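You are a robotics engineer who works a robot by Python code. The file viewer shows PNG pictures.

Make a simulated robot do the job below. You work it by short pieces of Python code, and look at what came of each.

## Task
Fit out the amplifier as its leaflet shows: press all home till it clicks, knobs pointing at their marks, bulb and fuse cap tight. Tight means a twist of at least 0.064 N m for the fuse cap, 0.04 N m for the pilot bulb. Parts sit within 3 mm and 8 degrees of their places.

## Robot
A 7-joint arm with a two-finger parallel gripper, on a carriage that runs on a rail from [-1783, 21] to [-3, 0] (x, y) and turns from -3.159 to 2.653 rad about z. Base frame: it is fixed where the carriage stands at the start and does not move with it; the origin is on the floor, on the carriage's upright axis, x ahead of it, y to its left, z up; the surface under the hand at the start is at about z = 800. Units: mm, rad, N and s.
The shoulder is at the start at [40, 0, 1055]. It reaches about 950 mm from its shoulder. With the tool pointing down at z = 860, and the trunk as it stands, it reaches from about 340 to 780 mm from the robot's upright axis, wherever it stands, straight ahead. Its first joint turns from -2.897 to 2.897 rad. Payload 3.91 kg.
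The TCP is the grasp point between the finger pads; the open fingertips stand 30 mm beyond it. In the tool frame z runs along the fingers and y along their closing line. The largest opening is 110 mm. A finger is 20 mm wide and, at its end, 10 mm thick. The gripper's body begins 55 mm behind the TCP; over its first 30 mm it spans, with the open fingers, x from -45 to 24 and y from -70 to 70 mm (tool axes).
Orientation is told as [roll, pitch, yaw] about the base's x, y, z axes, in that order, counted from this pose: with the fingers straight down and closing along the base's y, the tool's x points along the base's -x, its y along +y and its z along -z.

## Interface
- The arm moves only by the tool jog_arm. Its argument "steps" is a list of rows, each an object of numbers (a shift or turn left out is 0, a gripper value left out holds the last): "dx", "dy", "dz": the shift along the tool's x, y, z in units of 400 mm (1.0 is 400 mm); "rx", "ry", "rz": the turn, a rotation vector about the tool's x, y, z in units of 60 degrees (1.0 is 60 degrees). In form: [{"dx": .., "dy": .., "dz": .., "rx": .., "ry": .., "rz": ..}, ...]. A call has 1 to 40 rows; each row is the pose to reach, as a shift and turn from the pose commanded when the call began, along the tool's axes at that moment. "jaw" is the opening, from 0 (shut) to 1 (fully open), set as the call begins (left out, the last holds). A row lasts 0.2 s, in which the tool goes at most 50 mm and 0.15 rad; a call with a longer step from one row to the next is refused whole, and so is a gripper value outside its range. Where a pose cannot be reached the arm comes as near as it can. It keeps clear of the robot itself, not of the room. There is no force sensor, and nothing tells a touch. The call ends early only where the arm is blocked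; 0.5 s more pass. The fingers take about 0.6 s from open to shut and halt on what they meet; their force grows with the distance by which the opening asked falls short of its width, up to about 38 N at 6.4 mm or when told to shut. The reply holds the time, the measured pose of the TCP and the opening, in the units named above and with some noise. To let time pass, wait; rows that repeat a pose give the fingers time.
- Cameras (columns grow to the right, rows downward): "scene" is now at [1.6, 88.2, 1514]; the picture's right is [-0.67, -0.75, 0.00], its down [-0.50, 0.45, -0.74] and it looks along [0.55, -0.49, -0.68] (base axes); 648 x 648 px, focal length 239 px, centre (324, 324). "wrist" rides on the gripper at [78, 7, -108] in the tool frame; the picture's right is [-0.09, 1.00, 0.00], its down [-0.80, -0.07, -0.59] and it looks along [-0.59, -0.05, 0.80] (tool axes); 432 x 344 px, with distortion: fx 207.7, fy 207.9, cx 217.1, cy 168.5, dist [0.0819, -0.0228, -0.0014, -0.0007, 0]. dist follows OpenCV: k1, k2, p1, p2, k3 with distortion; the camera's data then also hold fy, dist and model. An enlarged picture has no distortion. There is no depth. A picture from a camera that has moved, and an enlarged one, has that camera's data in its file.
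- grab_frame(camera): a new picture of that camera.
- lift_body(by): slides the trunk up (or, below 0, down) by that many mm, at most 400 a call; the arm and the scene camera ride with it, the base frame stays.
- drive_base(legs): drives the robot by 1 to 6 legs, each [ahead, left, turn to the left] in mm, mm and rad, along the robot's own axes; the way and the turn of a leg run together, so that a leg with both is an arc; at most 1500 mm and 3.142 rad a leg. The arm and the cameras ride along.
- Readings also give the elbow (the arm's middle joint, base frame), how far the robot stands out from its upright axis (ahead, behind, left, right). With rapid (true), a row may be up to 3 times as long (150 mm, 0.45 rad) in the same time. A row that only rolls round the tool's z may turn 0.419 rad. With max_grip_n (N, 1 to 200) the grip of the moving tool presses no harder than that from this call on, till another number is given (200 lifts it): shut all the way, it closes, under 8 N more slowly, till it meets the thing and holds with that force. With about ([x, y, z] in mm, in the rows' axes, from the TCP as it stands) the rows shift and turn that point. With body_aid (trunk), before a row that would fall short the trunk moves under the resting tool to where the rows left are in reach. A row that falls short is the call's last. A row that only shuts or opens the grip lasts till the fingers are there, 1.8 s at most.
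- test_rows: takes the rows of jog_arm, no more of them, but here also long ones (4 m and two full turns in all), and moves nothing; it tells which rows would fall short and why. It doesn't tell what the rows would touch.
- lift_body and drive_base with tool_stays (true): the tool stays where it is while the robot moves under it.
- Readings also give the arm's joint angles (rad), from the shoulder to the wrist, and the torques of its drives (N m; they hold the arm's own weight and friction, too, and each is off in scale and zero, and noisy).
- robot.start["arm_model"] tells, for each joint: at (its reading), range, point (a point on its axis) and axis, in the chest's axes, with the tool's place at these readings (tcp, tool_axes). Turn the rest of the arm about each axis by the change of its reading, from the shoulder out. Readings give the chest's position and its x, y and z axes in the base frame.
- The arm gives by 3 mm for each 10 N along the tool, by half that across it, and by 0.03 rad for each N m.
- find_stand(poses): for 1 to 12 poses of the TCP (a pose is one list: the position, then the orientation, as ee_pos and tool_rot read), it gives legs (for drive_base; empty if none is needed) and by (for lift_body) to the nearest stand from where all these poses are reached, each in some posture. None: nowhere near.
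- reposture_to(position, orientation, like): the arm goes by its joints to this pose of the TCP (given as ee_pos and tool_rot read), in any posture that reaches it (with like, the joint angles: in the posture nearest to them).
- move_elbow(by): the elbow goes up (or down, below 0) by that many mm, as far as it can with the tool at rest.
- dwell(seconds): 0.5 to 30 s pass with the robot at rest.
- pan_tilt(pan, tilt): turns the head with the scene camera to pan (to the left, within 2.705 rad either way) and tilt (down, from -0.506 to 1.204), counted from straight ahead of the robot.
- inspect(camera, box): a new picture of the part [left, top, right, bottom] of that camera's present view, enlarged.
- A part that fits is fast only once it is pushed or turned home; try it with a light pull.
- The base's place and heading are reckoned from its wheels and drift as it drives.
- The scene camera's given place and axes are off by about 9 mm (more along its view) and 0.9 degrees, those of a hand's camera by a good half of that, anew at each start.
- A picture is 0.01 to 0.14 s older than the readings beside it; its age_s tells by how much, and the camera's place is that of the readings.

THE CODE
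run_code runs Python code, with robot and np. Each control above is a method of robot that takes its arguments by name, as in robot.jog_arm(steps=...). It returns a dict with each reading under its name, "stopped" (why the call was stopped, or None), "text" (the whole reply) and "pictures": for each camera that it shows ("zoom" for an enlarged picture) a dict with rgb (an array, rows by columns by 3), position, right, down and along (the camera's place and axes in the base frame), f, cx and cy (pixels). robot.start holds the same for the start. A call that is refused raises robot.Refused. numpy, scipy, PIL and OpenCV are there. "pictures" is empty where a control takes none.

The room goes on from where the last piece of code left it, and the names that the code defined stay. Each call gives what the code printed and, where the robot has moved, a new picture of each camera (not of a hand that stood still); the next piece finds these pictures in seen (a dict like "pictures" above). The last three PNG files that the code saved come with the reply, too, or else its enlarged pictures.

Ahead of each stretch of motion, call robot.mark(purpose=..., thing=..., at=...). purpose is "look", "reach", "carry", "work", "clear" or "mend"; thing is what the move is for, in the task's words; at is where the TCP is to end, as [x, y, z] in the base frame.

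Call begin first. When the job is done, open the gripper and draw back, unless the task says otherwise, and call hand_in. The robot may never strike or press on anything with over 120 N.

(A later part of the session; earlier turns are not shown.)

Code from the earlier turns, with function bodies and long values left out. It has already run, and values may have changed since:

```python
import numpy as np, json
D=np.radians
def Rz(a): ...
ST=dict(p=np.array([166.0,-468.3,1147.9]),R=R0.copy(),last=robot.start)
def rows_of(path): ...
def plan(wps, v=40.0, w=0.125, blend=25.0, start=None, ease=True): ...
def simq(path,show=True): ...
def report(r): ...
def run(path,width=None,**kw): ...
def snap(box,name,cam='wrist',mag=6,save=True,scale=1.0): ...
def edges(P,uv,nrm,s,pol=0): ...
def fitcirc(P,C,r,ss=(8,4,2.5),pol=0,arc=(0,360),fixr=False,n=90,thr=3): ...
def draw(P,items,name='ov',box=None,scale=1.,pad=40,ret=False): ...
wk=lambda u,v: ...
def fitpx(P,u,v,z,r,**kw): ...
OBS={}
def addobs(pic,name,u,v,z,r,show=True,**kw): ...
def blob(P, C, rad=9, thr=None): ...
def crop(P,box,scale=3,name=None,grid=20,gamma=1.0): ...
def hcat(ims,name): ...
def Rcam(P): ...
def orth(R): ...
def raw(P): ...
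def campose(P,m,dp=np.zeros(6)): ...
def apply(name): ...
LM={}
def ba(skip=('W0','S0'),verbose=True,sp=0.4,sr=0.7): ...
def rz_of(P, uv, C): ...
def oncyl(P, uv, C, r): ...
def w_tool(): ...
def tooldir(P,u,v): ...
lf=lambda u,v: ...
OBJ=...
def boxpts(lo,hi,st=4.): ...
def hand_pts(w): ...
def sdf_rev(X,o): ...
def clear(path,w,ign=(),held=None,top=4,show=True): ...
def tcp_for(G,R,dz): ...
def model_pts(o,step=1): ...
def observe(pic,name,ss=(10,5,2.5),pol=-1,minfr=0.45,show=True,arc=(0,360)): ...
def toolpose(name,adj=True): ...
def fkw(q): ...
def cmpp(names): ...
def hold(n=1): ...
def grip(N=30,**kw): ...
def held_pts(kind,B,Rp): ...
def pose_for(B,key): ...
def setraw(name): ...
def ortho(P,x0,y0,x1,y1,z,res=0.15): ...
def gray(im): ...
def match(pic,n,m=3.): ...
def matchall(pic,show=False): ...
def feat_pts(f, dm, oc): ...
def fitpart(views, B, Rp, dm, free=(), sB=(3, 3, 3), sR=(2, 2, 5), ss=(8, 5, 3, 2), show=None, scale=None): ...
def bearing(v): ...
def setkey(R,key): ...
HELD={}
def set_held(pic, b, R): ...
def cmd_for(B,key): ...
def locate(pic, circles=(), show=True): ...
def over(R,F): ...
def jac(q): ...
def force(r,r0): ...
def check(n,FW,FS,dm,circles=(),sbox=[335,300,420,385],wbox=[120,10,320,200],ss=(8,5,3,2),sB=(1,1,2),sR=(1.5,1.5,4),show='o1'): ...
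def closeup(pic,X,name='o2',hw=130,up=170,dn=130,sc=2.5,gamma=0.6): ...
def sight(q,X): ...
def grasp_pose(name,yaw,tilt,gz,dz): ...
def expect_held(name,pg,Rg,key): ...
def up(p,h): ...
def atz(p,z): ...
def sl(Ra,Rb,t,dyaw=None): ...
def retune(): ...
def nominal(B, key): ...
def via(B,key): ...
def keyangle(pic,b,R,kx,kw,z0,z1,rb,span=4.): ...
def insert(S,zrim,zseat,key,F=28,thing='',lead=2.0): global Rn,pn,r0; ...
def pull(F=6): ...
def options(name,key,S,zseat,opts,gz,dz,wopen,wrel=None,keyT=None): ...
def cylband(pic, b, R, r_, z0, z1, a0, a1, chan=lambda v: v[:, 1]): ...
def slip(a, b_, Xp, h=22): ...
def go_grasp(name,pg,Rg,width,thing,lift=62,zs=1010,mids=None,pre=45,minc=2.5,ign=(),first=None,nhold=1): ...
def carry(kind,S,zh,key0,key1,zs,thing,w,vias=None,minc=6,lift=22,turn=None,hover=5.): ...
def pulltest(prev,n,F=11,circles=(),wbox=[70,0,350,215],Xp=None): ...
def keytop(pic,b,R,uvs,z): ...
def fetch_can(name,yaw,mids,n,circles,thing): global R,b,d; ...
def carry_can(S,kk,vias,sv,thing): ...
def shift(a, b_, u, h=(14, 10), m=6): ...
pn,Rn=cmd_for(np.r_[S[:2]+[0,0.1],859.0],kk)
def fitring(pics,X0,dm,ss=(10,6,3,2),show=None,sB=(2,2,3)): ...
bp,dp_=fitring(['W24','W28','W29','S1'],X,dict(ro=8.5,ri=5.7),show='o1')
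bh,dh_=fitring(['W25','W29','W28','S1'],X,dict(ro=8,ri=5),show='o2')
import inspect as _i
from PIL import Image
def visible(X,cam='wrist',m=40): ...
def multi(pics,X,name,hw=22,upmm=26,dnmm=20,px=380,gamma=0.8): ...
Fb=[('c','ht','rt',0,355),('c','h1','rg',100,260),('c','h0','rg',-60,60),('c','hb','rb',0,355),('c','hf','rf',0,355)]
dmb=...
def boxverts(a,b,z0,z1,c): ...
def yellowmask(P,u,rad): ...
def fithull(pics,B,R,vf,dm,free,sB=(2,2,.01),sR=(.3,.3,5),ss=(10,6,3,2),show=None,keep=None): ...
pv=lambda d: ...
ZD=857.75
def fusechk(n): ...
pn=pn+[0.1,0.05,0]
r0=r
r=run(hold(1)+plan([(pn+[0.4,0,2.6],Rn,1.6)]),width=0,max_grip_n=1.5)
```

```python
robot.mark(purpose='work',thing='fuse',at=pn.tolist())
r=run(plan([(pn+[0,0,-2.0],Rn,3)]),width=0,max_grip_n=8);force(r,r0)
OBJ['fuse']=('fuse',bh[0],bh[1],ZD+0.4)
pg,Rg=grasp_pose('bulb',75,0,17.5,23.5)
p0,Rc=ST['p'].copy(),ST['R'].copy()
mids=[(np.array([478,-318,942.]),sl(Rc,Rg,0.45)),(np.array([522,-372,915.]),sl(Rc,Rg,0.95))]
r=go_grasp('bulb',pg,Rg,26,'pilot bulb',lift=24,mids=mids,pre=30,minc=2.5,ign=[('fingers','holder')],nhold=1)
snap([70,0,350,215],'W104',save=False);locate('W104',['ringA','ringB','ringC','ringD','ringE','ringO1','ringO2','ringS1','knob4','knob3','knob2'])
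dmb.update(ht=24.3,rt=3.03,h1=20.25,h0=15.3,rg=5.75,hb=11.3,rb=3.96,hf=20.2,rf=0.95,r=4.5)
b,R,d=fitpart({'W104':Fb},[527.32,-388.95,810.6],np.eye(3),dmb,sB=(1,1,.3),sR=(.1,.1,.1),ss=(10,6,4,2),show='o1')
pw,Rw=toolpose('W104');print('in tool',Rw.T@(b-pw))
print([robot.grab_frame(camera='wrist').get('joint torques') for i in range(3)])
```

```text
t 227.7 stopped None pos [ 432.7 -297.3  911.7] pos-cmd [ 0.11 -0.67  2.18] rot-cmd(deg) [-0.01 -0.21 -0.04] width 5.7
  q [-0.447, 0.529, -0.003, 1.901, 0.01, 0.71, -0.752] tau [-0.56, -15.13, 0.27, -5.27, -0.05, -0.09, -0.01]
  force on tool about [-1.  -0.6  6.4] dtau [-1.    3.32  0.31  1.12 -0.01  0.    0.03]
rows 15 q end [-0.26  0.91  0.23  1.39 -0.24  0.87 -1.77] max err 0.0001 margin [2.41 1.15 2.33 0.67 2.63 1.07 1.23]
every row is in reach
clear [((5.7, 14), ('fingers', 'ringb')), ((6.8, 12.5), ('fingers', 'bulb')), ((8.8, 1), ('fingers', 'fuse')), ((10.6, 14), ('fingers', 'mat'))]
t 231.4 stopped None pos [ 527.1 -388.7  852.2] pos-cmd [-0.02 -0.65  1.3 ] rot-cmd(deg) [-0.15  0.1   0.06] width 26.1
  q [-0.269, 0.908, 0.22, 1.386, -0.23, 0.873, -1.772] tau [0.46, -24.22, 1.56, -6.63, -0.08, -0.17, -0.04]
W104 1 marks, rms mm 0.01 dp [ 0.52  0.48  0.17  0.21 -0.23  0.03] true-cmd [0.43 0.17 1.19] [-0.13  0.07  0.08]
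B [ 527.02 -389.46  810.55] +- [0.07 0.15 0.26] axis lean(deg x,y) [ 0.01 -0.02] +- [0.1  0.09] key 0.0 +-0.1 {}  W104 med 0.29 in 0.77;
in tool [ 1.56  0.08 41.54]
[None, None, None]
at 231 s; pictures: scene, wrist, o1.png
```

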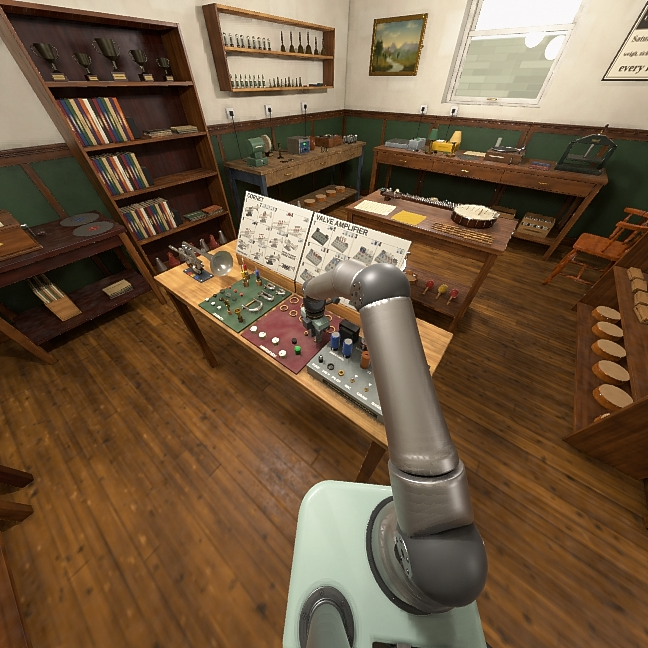

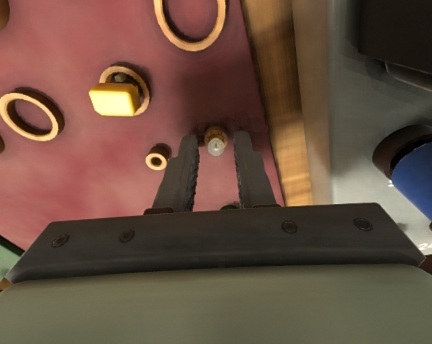

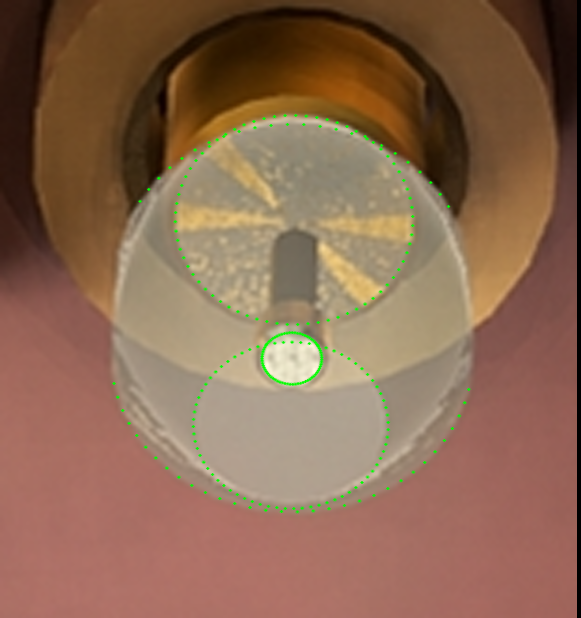

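```python
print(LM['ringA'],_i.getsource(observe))
LM['ringf']=np.array([577.16,-389.68,822.24,7.98]);LM['ringp']=np.array([571.47,-441.64,816.31,15.44])
snap([0,0,350,215],'W104',save=False);locate('W104',['ringA','ringB','ringC','ringD','ringE','ringO1','ringO2','ringS1','ringf','ringp'])
print([k for k in OBS if k[0]=='W104'])
b,R,d=fitpart({'W104':Fb},[527.32,-388.95,810.6],np.eye(3),dmb,sB=(1,1,.3),sR=(.1,.1,.1),ss=(10,6,4,2))
pw,Rw=toolpose('W104');print('in tool',Rw.T@(b-pw))
b2,R2,d=fitpart({'W104':Fb,'W51':Fb,'S2':[('c','h1','rg',100,260),('s',6.5,10,'r')]},[527.32,-388.95,810.6],np.eye(3),dmb,sB=(1,1,1),sR=(.1,.1,.1),ss=(10,6,4,2));print('in tool',Rw.T@(b2-pw))
Image.new('RGB',(8,8)).save('x.png')
```

```text
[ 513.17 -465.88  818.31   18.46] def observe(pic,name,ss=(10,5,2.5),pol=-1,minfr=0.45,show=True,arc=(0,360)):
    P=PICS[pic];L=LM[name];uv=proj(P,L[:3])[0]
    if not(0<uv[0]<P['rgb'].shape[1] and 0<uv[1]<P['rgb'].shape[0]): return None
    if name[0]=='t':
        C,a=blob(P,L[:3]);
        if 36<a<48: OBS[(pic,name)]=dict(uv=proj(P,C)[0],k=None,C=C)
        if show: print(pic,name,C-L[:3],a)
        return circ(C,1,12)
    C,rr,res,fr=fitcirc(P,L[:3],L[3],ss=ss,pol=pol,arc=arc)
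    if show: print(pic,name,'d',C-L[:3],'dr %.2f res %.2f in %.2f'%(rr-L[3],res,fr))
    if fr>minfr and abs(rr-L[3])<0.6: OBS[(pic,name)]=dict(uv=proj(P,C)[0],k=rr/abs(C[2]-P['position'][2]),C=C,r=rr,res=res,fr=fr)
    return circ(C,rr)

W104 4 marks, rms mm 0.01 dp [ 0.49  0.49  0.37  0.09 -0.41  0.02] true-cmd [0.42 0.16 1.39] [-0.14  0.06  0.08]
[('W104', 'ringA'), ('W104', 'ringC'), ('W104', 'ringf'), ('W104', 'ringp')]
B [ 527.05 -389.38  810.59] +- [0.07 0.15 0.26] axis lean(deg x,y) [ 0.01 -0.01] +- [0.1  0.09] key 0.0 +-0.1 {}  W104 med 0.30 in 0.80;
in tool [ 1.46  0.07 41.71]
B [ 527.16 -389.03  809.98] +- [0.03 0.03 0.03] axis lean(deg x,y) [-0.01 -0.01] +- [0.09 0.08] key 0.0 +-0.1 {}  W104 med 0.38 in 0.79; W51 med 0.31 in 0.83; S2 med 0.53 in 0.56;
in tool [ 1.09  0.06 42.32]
at 231 s; pictures: x.png
```

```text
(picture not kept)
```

```python
dmb.update(ht=24.0,h1=19.95,h0=15.0,hb=11.0,hf=19.9)
pg=ST['p']+ST['R']@np.array([1.35,0,0.6])
r=run([(pg,ST['R'])]*4,width=0,max_grip_n=13)
snap([0,0,350,215],'W105',save=False);locate('W105',['ringA','ringB','ringC','ringf','ringp'])
b,R,d=fitpart({'W105':Fb},[527.16,-389.03,810.3],np.eye(3),dmb,sB=(1,1,.1),sR=(.5,.5,.1),ss=(10,6,4,2),show='o1')
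pw,Rw=toolpose('W105');print('in tool',Rw.T@(b-pw))
```

```text
t 232.7 stopped None pos [ 526.3 -387.8  851.5] pos-cmd [-0.47  1.55  1.2 ] rot-cmd(deg) [-0.15  0.1   0.06] width 11.1
  q [-0.267, 0.908, 0.22, 1.388, -0.23, 0.871, -1.772] tau [0.06, -24.35, 1.63, -7.15, -0.05, -0.21, -0.02]
W105 4 marks, rms mm 0.01 dp [ 0.54 -0.06  0.13 -0.16 -0.22  0.02] true-cmd [-0.06  0.73  1.02] [-0.17  0.05  0.07]
B [ 526.54 -388.64  810.32] +- [0.09 0.11 0.1 ] axis lean(deg x,y) [ 0.45 -0.21] +- [0.27 0.25] key 0.0 +-0.1 {}  W105 med 0.39 in 0.80;
in tool [-0.07  0.16 41.01]
at 233 s; pictures: scene, wrist, o1.png
```

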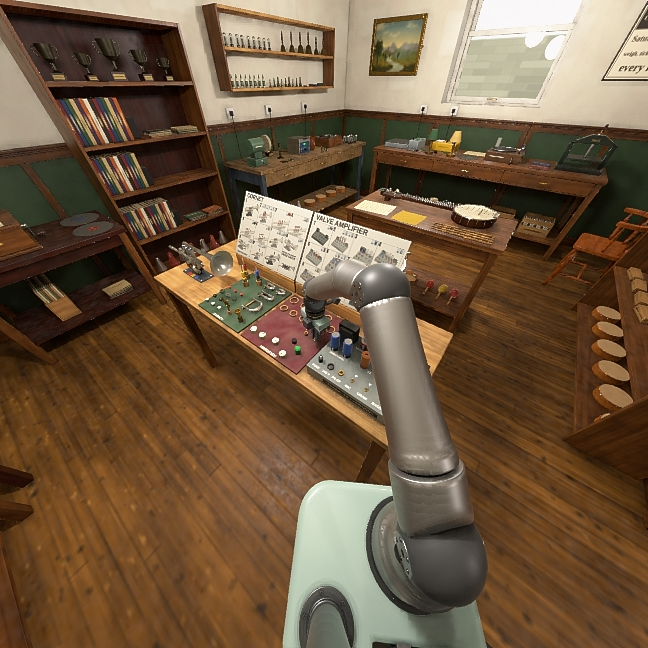

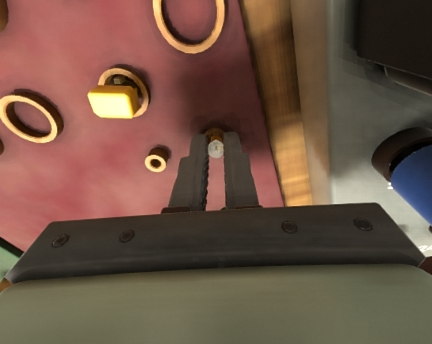

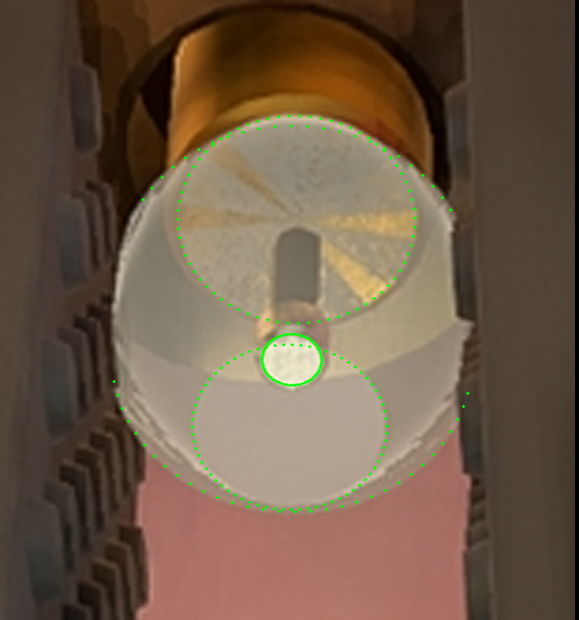

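```python
set_held('W105',b,R)
IGN=[('held','bulb'),('held','ringb'),('fingers','bulb'),('held','pilot'),('fingers','ringb')]
r=carry('bulb',bp,bp[2],0,68,900,'pilot bulb',11.5,vias=[([515,-372,864],0.12),([462,-316,903],0.45),([405,-304,904],0.78),([360,-297,890],0.98)],lift=20,hover=3.5,minc=5)
snap([70,0,350,215],'W106',save=False);locate('W106');snap([315,345,370,400],'S106',cam='scene',save=False);locate('S106')
pw,Rw=toolpose('W106');X=pw+Rw@HELD['B'];print(X,X-bp)
multi(['W106','S106'],X+[0,0,6],'o1',hw=16,upmm=22,dnmm=22,px=600,gamma=.7)
```

```text
rows 13 q end [ 0.12  0.46  0.55  2.13 -0.38  0.64 -2.83] max err 0.0001 margin [2.6  1.16 2.01 0.43 2.48 1.11 0.17]
every row is in reach
clear [((11.9, 1), ('body', 'cap1')), ((13.0, 6.5), ('held', 'fuse')), ((13.8, 12), ('fingers', 'pilot')), ((14.9, 0), ('fingers', 'mat'))]
t 235.6 stopped None pos [ 352.2 -295.3  910.9] pos-cmd [0.81 0.15 0.16] rot-cmd(deg) [-0.16 -0.18 -0.17] width 10.2
  q [0.12, 0.457, 0.543, 2.133, -0.377, 0.635, -2.829] tau [-0.5, -14.56, 1.81, -6.26, -0.05, -0.03, -0.02]
W106 5 marks, rms mm 0.04 dp [-0.12 -0.39  0.26 -0.12 -0.15 -0.05] true-cmd [ 0.28 -0.39  0.5 ] [-0.13 -0.25 -0.1 ]
S106 14 marks, rms mm 0.04 dp [-0.11 -0.03  0.02  0.02  0.07 -0.02] 
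[ 352.06 -295.86  870.24] [0.26 0.41 3.6 ]
at 236 s; pictures: scene, wrist, o1.png
```

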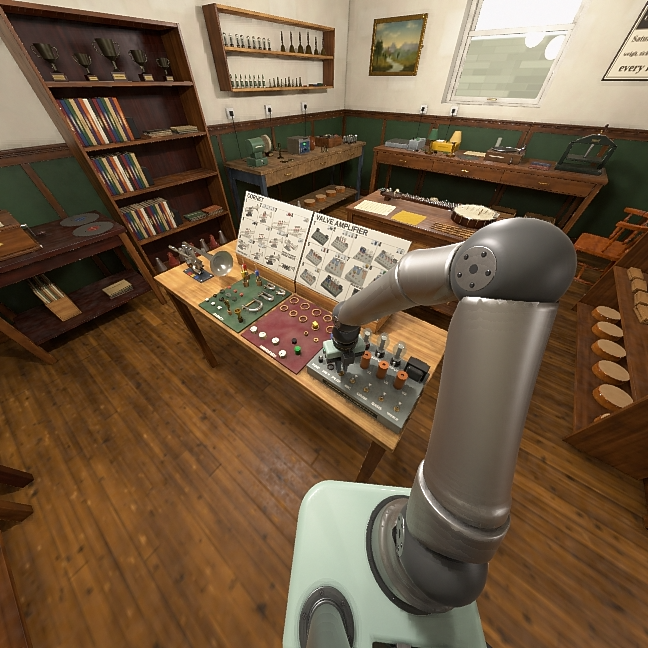

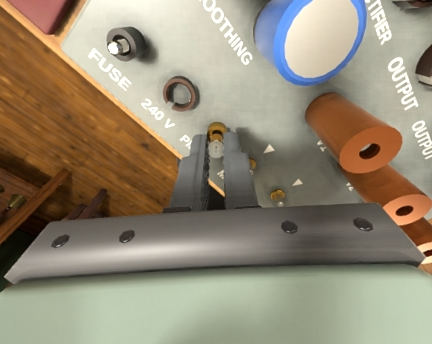

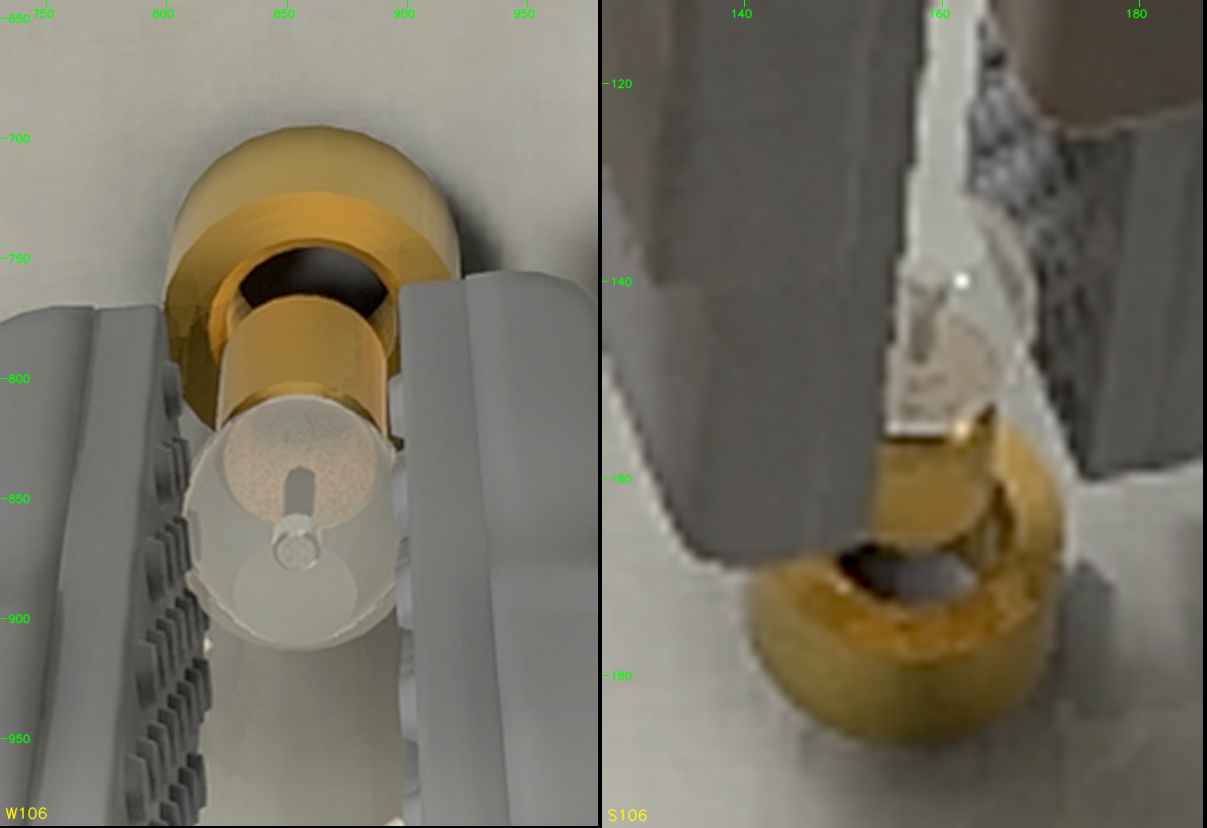

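```python
Fb2=[('c','ht','rt',0,355),('c','h1','rg',130,230),('c','hb','rb',0,355),('c','hf','rf',0,355),('c','hc','r',-70,70),('s',1.5,8,'r')]
dmb['hc']=0.6
FbS=[('c','hc','r',-20,70),('s',1.5,8,'r',(1,))]
b,R,d=fitpart({'W106':Fb2,'S106':FbS},X,Rw@HELD['R'],dmb,free=['hc','r'],sB=(1,1,.7),sR=(1,1,.1),ss=(5,3,2),show='o1');print(b-bp,'in tool',Rw.T@(b-pw),Rw.T@R[:,2])
print(fitring(['W106'],bp,dict(ro=8.5,ri=5.75),ss=(4,3,2),sB=(1,1,.01))[0]-bp)
```

```text
B [ 352.08 -295.94  870.44] +- [0.06 0.06 0.19] axis lean(deg x,y) [0.05 0.14] +- [0.25 0.27] key 67.9 +-0.1 {'hc': 0.72, 'r': 4.5}  W106 med 0.31 in 0.81; S106 med 0.11 in 0.96;
[0.28 0.34 3.8 ] in tool [-0.01  0.2  40.8 ] [ 0.01 -0.01 -1.  ]
B [ 351.85 -296.22  866.64] +- [0.05 0.04 0.01] axis lean(deg x,y) [ 0. -0.] +- [0.01 0.01] key 0.0 +-1.0 {'ro': 8.43, 'ri': 5.73}  W106 med 0.32 in 0.65;
[ 0.05  0.06 -0.  ]
at 236 s; pictures: o1.png
```

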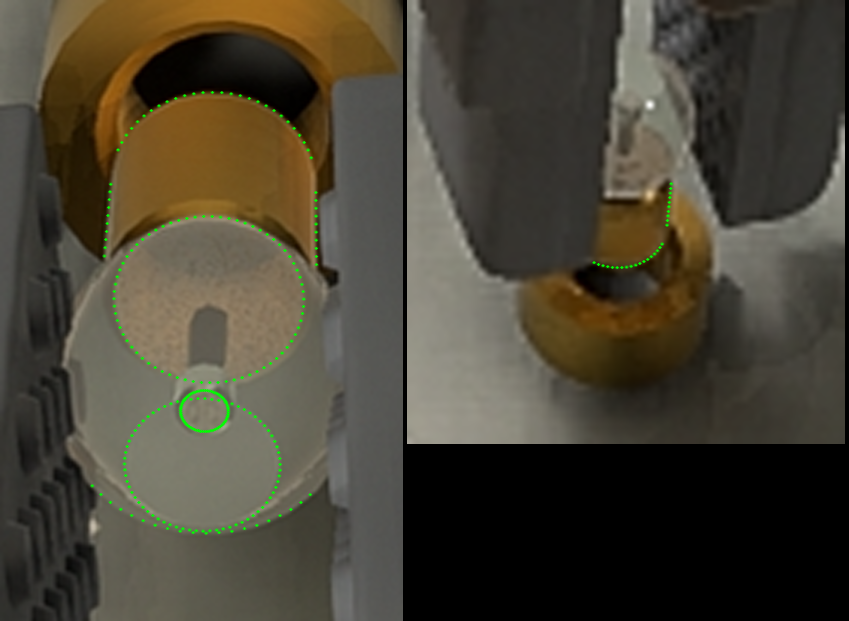

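```python
set_held('W106',b,R);r0=ST['last']
pn,Rn=cmd_for([bp[0],bp[1],859.0],68)
robot.mark(purpose='work',thing='pilot bulb',at=pn.tolist())
r=run(plan([(pn+[0,0,8.5],Rn,3),(pn,Rn,3.5)]));force(r,r0)
def bulbchk(n,show='o1'):
    snap([70,0,350,215],'W'+n,save=False);locate('W'+n)
    pw,Rw=toolpose('W'+n);X=pw+Rw@HELD['B'];print('hand-based',X,X-bp,'yaw',bearing(-Rw[:,0]))
    b,R,d=fitpart({'W'+n:Fb2[:4]},X,np.eye(3),dmb,sB=(.5,.5,.5),sR=(1,1,.1),ss=(5,3,2));print('offset',b-bp,'in tool',Rw.T@(b-pw))
    return b,R
bulbchk('107');snap([315,345,370,400],'S107',cam='scene',save=False);locate('S107')
multi(['W107','S107'],bp+[0,0,4],'o1',hw=14,upmm=18,dnmm=18,px=600,gamma=.7)
```

```text
t 236.9 stopped None pos [ 350.9 -296.   902.9] pos-cmd [-0.18 -0.11  3.59] rot-cmd(deg) [-0.28 -0.3  -0.27] width 10.2
  q [0.147, 0.483, 0.572, 2.136, -0.428, 0.621, -2.787] tau [0.86, -10.24, 0.72, -3.83, -0.34, -0.26, -0.03]
  force on tool about [-0.2  2.1 12.6] dtau [ 1.36  4.32 -1.09  2.43 -0.29 -0.23 -0.01]
W107 5 marks, rms mm 0.04 dp [ 0.37  0.07 -0.16 -0.11  0.12 -0.74] true-cmd [ 0.24 -0.4   3.44] [-0.31 -0.33 -0.28]
hand-based [ 351.82 -296.41  861.94] [ 0.02 -0.13 -4.7 ] yaw 142.87937526760405
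B [ 351.93 -296.54  862.24] +- [0.19 0.18 0.38] axis lean(deg x,y) [-0.07  0.12] +- [0.32 0.37] key 0.0 +-0.1 {}  W107 med 0.58 in 0.64;
offset [ 0.13 -0.26 -4.4 ] in tool [ 0.16  0.24 40.51]
S107 14 marks, rms mm 0.03 dp [-0.04 -0.08 -0.06  0.04  0.04  0.04]
at 237 s; pictures: scene, wrist, o1.png
```

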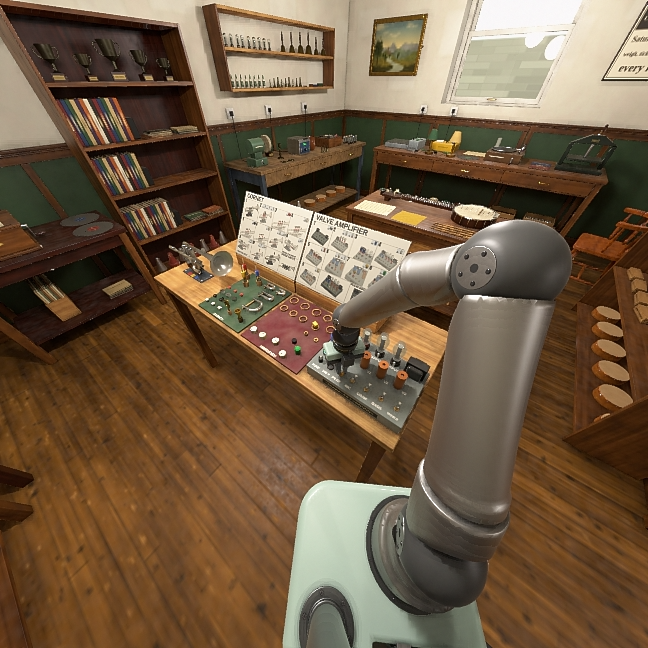

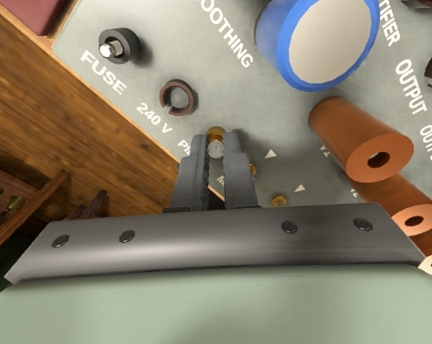

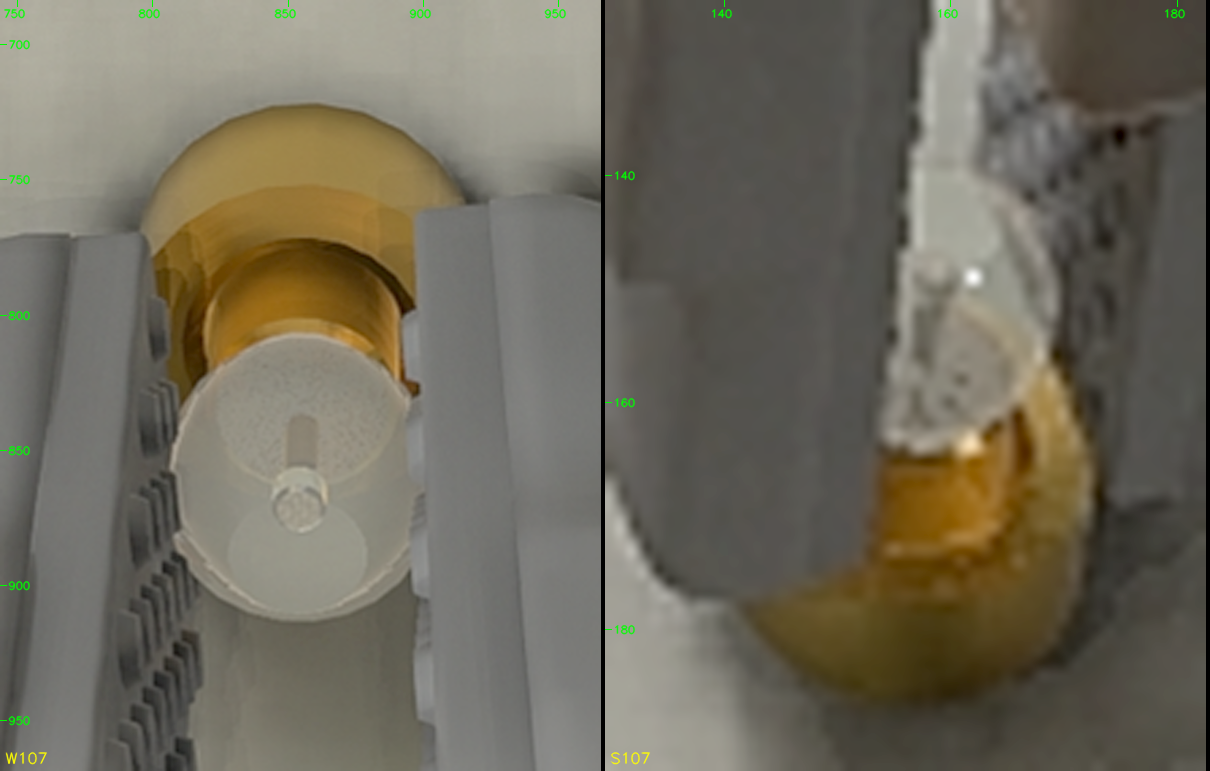

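```python
pw,Rw=toolpose('W107');print('true tool lean',np.degrees(Rw[:2,2]),'cmd lean',np.degrees(ST['R'][:2,2]),'pad centre off',(pw+Rw[:,2]*23.5-bp)[:2])
def rollpath(p,R,deg,dz=0.,w=0.3):
    # clockwise seen from above = positive about the tool's z; eased ends
    n=int(np.ceil(abs(D(deg))/w))+1;v=np.ones(n);v[0]=v[-1]=0.5;s=np.cumsum(v)/v.sum()
    return [(np.array(p,float)+[0,0,dz*t],R@Rz(D(deg*t))) for t in s]
path=rollpath(ST['p'],ST['R'],180)
simq(path);print(robot.test_rows(steps=rows_of(path))['text']);clear(path,11,ign=['bulb'])
print(bearing(-path[3][1][:,0]))
robot.mark(purpose='work',thing='pilot bulb',at=ST['p'].tolist())
r=run(path);force(r,r0)
bulbchk('108');snap([315,345,370,400],'S108',cam='scene',save=False);locate('S108')
multi(['W108','S108'],bp+[0,0,4],'o1',hw=14,upmm=18,dnmm=18,px=600,gamma=.7)
```

```text
true tool lean [0.88 0.05] cmd lean [0.55 0.36] pad centre off [-0.12  0.01]
rows 12 q end [-0.52  0.44 -0.2   2.14  0.18  0.58 -0.19] max err 0.0000 margin [2.35 1.58 2.03 0.43 2.46 1.39 0.33]
every row is in reach
clear [((2.3, 0), ('fingers', 'pilot')), ((11.1, 10.5), ('fingers', 'amp')), ((12.1, 1), ('fingers', 'sock')), ((19.1, 0.5), ('fingers', 'shaft0'))]
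85.89078411014734
t 239.9 stopped None pos [ 350.5 -296.   902.9] pos-cmd [-0.58 -0.11  3.59] rot-cmd(deg) [-0.09 -0.23 -0.  ] width 10.1
  q [-0.506, 0.429, -0.195, 2.135, 0.168, 0.585, -0.185] tau [0.48, -14.27, -0.5, -5.76, 0.04, -0.83, -0.04]
  force on tool about [0.3 3.9 2.8] dtau [ 0.98  0.29 -2.31  0.5   0.09 -0.8  -0.02]
W108 6 marks, rms mm 0.18 dp [ 1.04 -0.45 -0.58 -1.07  1.53  2.88] true-cmd [ 0.42 -0.73  2.46] [-0.13 -0.1   0.24]
hand-based [ 352.08 -296.29  860.96] [ 0.28 -0.02 -5.68] yaw 323.40037549280595
B [ 351.87 -296.56  861.19] +- [0.21 0.19 0.38] axis lean(deg x,y) [-0.46  0.15] +- [0.34 0.34] key 0.0 +-0.1 {}  W108 med 0.35 in 0.74;
offset [ 0.07 -0.29 -5.45] in tool [-0.   -0.14 40.58]
S108 10 marks, rms mm 0.03 dp [-0.03 -0.03  0.01 -0.05 -0.02  0.03]
at 240 s; pictures: scene, wrist, o1.png
```

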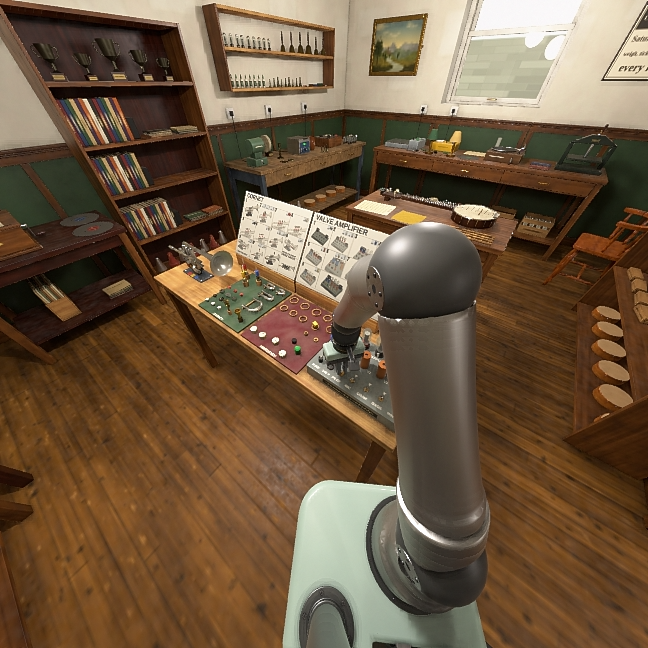

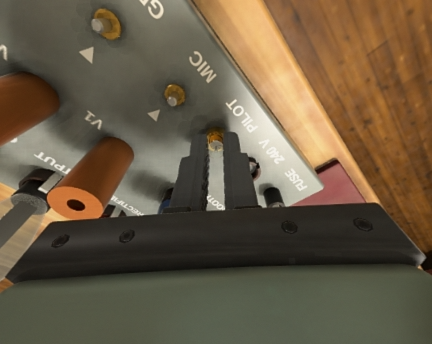

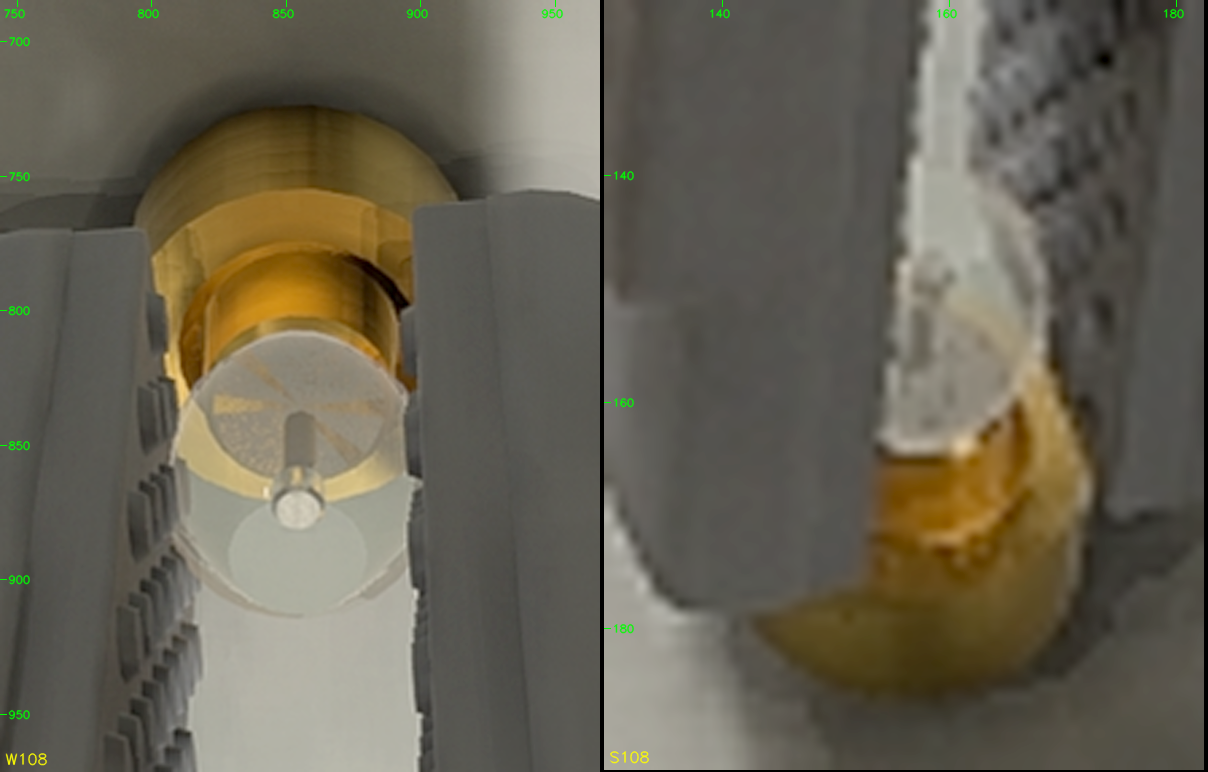

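```python
for deg in(190,200,205):
    path=rollpath(ST['p'],ST['R'],deg,dz=0);simq(path)
path=rollpath(ST['p'],ST['R'],198,dz=0)
t=robot.test_rows(steps=rows_of(path))['text'];print(t);c=clear(path,11,ign=['bulb','pilot'])
assert t.startswith('every row')
r=run(path);force(r,r0)
bulbchk('109');snap([315,345,370,400],'S109',cam='scene',save=False);locate('S109')
multi(['W109','S109'],bp+[0,0,4],'o1',hw=14,upmm=18,dnmm=18,px=600,gamma=.7)
```

```text
rows 13 q end [-1.14  0.66 -0.98  2.14  0.83  0.78  2.56] max err 0.0000 margin [1.72 1.4  1.58 0.43 2.03 1.22 0.44]
rows 13 q end [-1.16  0.69 -1.02  2.14  0.86  0.81  2.71] max err 0.0000 margin [1.7  1.37 1.55 0.43 2.   1.2  0.3 ]
rows 13 q end [-1.17  0.7  -1.03  2.14  0.88  0.82  2.78] max err 0.0000 margin [1.69 1.36 1.53 0.43 1.98 1.19 0.22]
every row is in reach
clear [((11.1, 10), ('fingers', 'amp')), ((12.1, 1), ('fingers', 'sock')), ((19.1, 12), ('fingers', 'shaft0')), ((23.2, 8.5), ('body', 'cap2'))]
t 242.8 stopped None pos [ 350.5 -296.4  900.1] pos-cmd [-0.58 -0.51  0.79] rot-cmd(deg) [-0.04 -0.2   0.14] width 10.1
  q [-1.157, 0.679, -1.012, 2.135, 0.857, 0.803, 2.67] tau [-0.36, -13.52, -4.77, -4.71, -0.13, -0.15, -0.02]
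  force on tool about [ 5.9  2.1 -7.3] dtau [ 0.14  1.04 -6.58  1.55 -0.08 -0.12  0.  ]
W109 4 marks, rms mm 0.63 dp [ 0.8  -0.23  0.53  0.22 -0.92  2.29] true-cmd [ 0.02 -0.36  1.53] [-0.02 -0.24  0.28]
hand-based [ 351.49 -296.12  860.03] [-0.31  0.16 -6.61] yaw 125.44446460984422
B [ 351.56 -296.1   860.44] +- [0.14 0.21 0.37] axis lean(deg x,y) [-0.13 -0.59] +- [0.34 0.33] key 360.0 +-0.1 {}  W109 med 0.48 in 0.67;
offset [-0.24  0.17 -6.2 ] in tool [ 0.02  0.13 40.4 ]
S109 8 marks, rms mm 0.03 dp [-0.06  0.09  0.06  0.05  0.02 -0.01]
at 243 s; pictures: scene, wrist, o1.png
```

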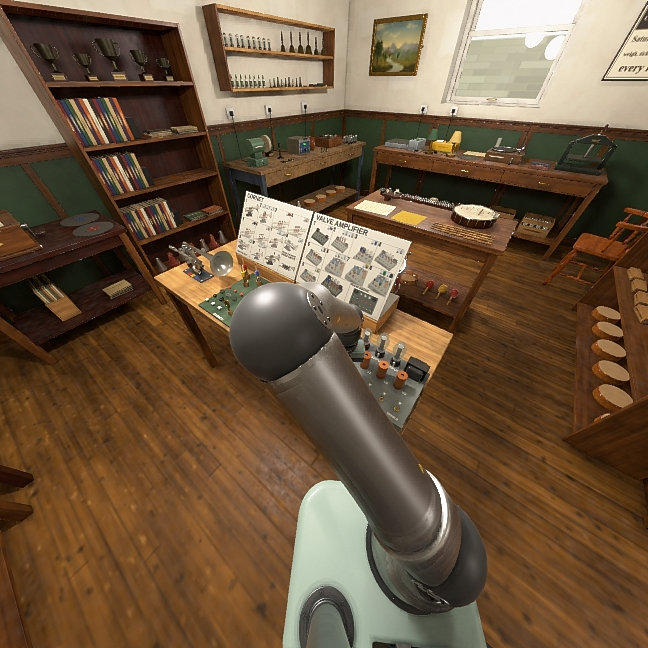

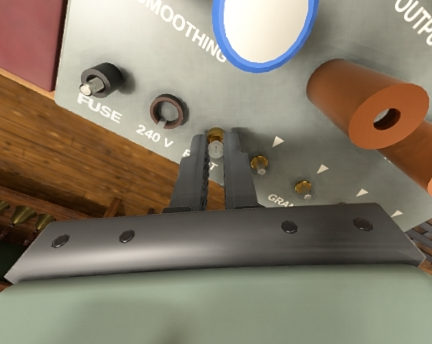

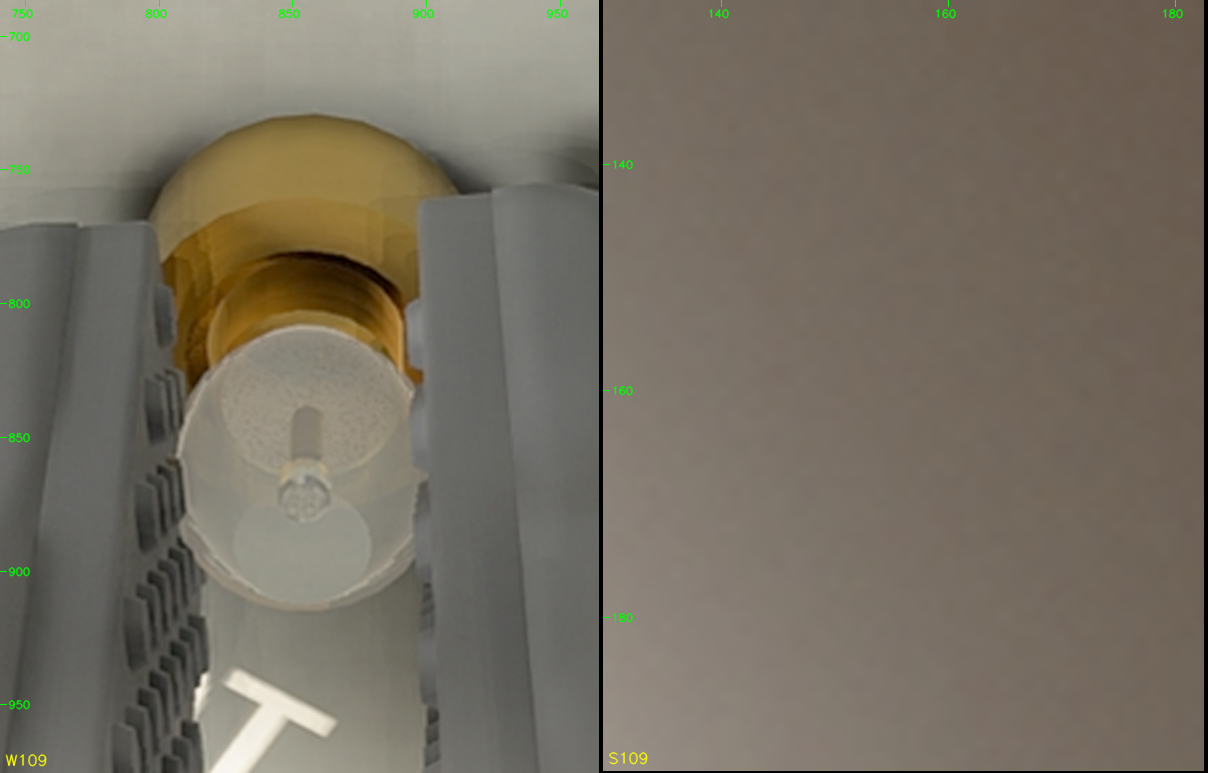

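```python
def relheight(pic):
    pw,Rw=toolpose(pic)
    hb,_,_=fitpart({pic:[('c',0,'ro',-55,55),('c',-8.9,'ro',-55,55),('c',0,'ri',-60,60)]},bp,np.eye(3),dict(ro=8.48,ri=5.75),sB=(1,1,.01),sR=(.01,.01,.1),ss=(5,3,2))
    b,R,d=fitpart({pic:Fb2[:4]},[hb[0],hb[1],(pw+Rw@HELD['B'])[2]],np.eye(3),dmb,sB=(.03,.03,3),sR=(.1,.1,.1),ss=(5,3,2));print(pic,'height over deck %.2f'%(b[2]-ZD));return b[2]
for k in['W107','W108','W109']: relheight(k)
p1=up(ST['p'],1.1)
path=[(p1,ST['R'])]*2+rollpath(p1,ST['R'],-384,w=0.4);simq(path)
t=robot.test_rows(steps=rows_of(path))['text'];print(t);c=clear(path,20,ign=['bulb','pilot']);assert t.startswith('every row')
robot.mark(purpose='reach',thing='pilot bulb',at=p1.tolist())
r=run(path,width=20)
snap([70,0,350,215],'W110',save=False);locate('W110');relheight('W110')
pw,Rw=toolpose('W110');print('axis in tool',Rw.T@(np.array([bp[0],bp[1],877.5])-pw))
snap([315,345,370,400],'S110',cam='scene',save=False);locate('S110')
multi(['W110','S110'],bp+[0,0,4],'o1',hw=14,upmm=18,dnmm=18,px=600,gamma=.7)
```

```text
B [ 351.77 -296.23  866.64] +- [0.05 0.05 0.01] axis lean(deg x,y) [-0.  0.] +- [0.01 0.01] key 0.0 +-0.1 {}  W107 med 0.18 in 0.90;
B [ 351.76 -296.25  861.76] +- [0.03 0.03 0.09] axis lean(deg x,y) [-0.06 -0.06] +- [0.09 0.09] key 360.0 +-0.1 {}  W107 med 0.65 in 0.62;
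W107 height over deck 4.01
B [ 351.83 -296.49  866.64] +- [0.05 0.06 0.01] axis lean(deg x,y) [ 0. -0.] +- [0.01 0.01] key 0.0 +-0.1 {}  W108 med 0.23 in 0.78;
B [ 351.81 -296.51  861.07] +- [0.03 0.03 0.08] axis lean(deg x,y) [-0.08 -0.07] +- [0.09 0.09] key 360.0 +-0.1 {}  W108 med 0.40 in 0.71;
W108 height over deck 3.32
B [ 351.42 -295.78  866.64] +- [0.06 0.05 0.01] axis lean(deg x,y) [-0.  0.] +- [0.01 0.01] key 0.0 +-0.1 {}  W109 med 0.17 in 0.90;
B [ 351.4 -295.8  859.7] +- [0.03 0.03 0.09] axis lean(deg x,y) [-0.09 -0.06] +- [0.09 0.08] key 360.0 +-0.1 {}  W109 med 0.82 in 0.62;
W109 height over deck 1.95
rows 20 q end [ 0.16  0.5   0.6   2.13 -0.45  0.63 -2.88] max err 0.0000 margin [1.7  1.38 1.55 0.43 2.01 1.2  0.13]
would fall short: row 11, 12, 13, 14, 15, 16, 17 (row 11: joint 7 at its end (1 is at the shoulder); short by 1.0 mm and 2.217 rad; another posture of the arm reaches the last pose; with body_aid the robot looks for a place from which the rows are in reach)
clear [((9.0, 17), ('fingers', 'sock')), ((12.1, 10.5), ('fingers', 'amp')), ((16.2, 17), ('fingers', 'shaft0')), ((24.3, 4), ('body', 'cap2'))]
Traceback (most recent call last):
  File "code153", line 9, in <module>
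    t=robot.test_rows(steps=rows_of(path))['text'];print(t);c=clear(path,20,ign=['bulb','pilot']);assert t.startswith('every row')
                                                                                                         ~~~~~~~~~~~~^^^^^^^^^^^^^
AssertionError
at 243 s; pictures: scene, wrist
```

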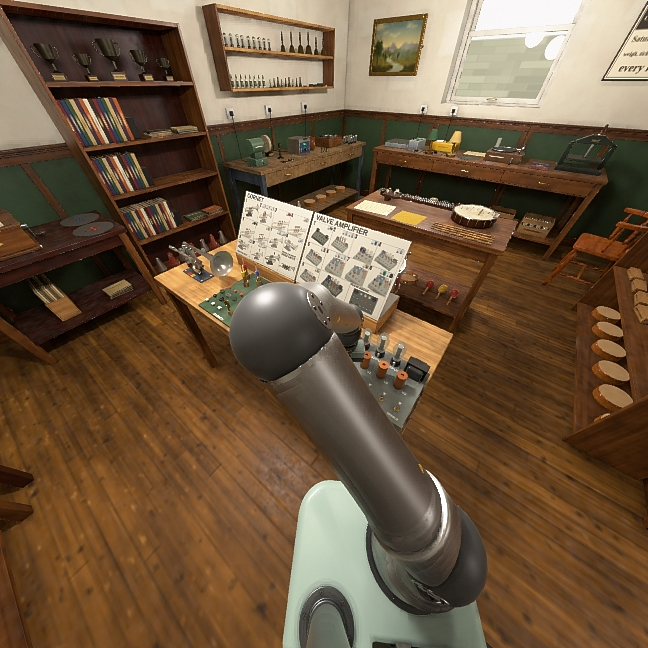

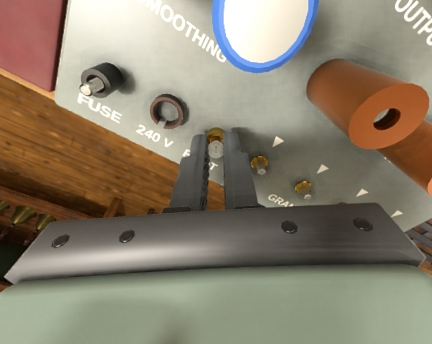

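```python
def roll(deg,shift=(0,0,0),nlead=0,w=0.3,width=None,purpose='work',thing='',ign=(),wclear=12,dry=False,**kw):
    # first the small shift (base axes), then rows that only roll; clockwise from above is positive
    p=ST['p']+np.array(shift,float);R=ST['R'];d=R.T@np.array(shift,float)/400
    n=int(np.ceil(abs(D(deg))/w))+1;v=np.ones(n);v[0]=v[-1]=0.5;A=np.r_[np.zeros(nlead),deg*np.cumsum(v)/v.sum()]
    rows=[dict(dx=float(d[0]),dy=float(d[1]),dz=float(d[2]),rz=float(a/60)) for a in A];path=[(p,R@Rz(D(a))) for a in A]
    simq(path);t=robot.test_rows(steps=rows)['text'];print(t);c=clear(path,wclear,ign=ign)
    if dry: return
    assert t.startswith('every row') and c[0][0][0]>3
    if width is not None: kw['jaw']=float(width/110.)
    robot.mark(purpose=purpose,thing=thing,at=[float(x) for x in p])
    r=robot.jog_arm(steps=rows,**kw);ST['p'],ST['R']=p,path[-1][1];report(r)
    if r['stopped']: print(r['text'])
    return r
r=roll(-384,(0,0,1.1),nlead=2,w=0.4,width=20,purpose='reach',thing='pilot bulb',ign=['bulb','pilot'],wclear=20)
snap([70,0,350,215],'W110',save=False);locate('W110');relheight('W110')
pw,Rw=toolpose('W110');print('axis in tool',Rw.T@(np.array([bp[0],bp[1],877.5])-pw))
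snap([315,345,370,400],'S110',cam='scene',save=False);locate('S110')
multi(['W110','S110'],bp+[0,0,4],'o1',hw=14,upmm=18,dnmm=18,px=600,gamma=.7)
```

```text
rows 20 q end [ 0.16  0.5   0.6   2.13 -0.45  0.63 -2.88] max err 0.0000 margin [1.7  1.38 1.55 0.43 2.01 1.2  0.13]
every row is in reach
clear [((9.0, 17), ('fingers', 'sock')), ((12.1, 10.5), ('fingers', 'amp')), ((16.2, 17), ('fingers', 'shaft0')), ((24.3, 4), ('body', 'cap2'))]
t 247.2 stopped None pos [ 352.1 -296.3  900.9] pos-cmd [ 1.02 -0.41  0.49] rot-cmd(deg) [-0.25  0.29  0.09] width 20.3
  q [0.178, 0.501, 0.616, 2.133, -0.473, 0.641, -2.854] tau [-0.38, -14.78, 2.24, -5.77, 0.09, -0.21, 0.0]
W110 6 marks, rms mm 0.02 dp [ 0.18 -0.34 -0.86 -0.27 -0.65 -0.09] true-cmd [ 0.7  -0.36 -0.53] [-0.22  0.19  0.1 ]
B [ 351.79 -296.25  866.64] +- [0.04 0.05 0.01] axis lean(deg x,y) [-0.  0.] +- [0.01 0.01] key 360.0 +-0.1 {}  W110 med 0.13 in 1.00;
B [ 351.78 -296.26  859.83] +- [0.03 0.03 0.09] axis lean(deg x,y) [-0.01 -0.02] +- [0.08 0.09] key 360.0 +-0.1 {}  W110 med 0.62 in 0.62;
W110 height over deck 2.08
axis in tool [-0.06  0.13 22.38]
S110 14 marks, rms mm 0.03 dp [-0.16 -0.1  -0.01  0.01  0.13 -0.12]
at 247 s; pictures: scene, wrist, o1.png
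```

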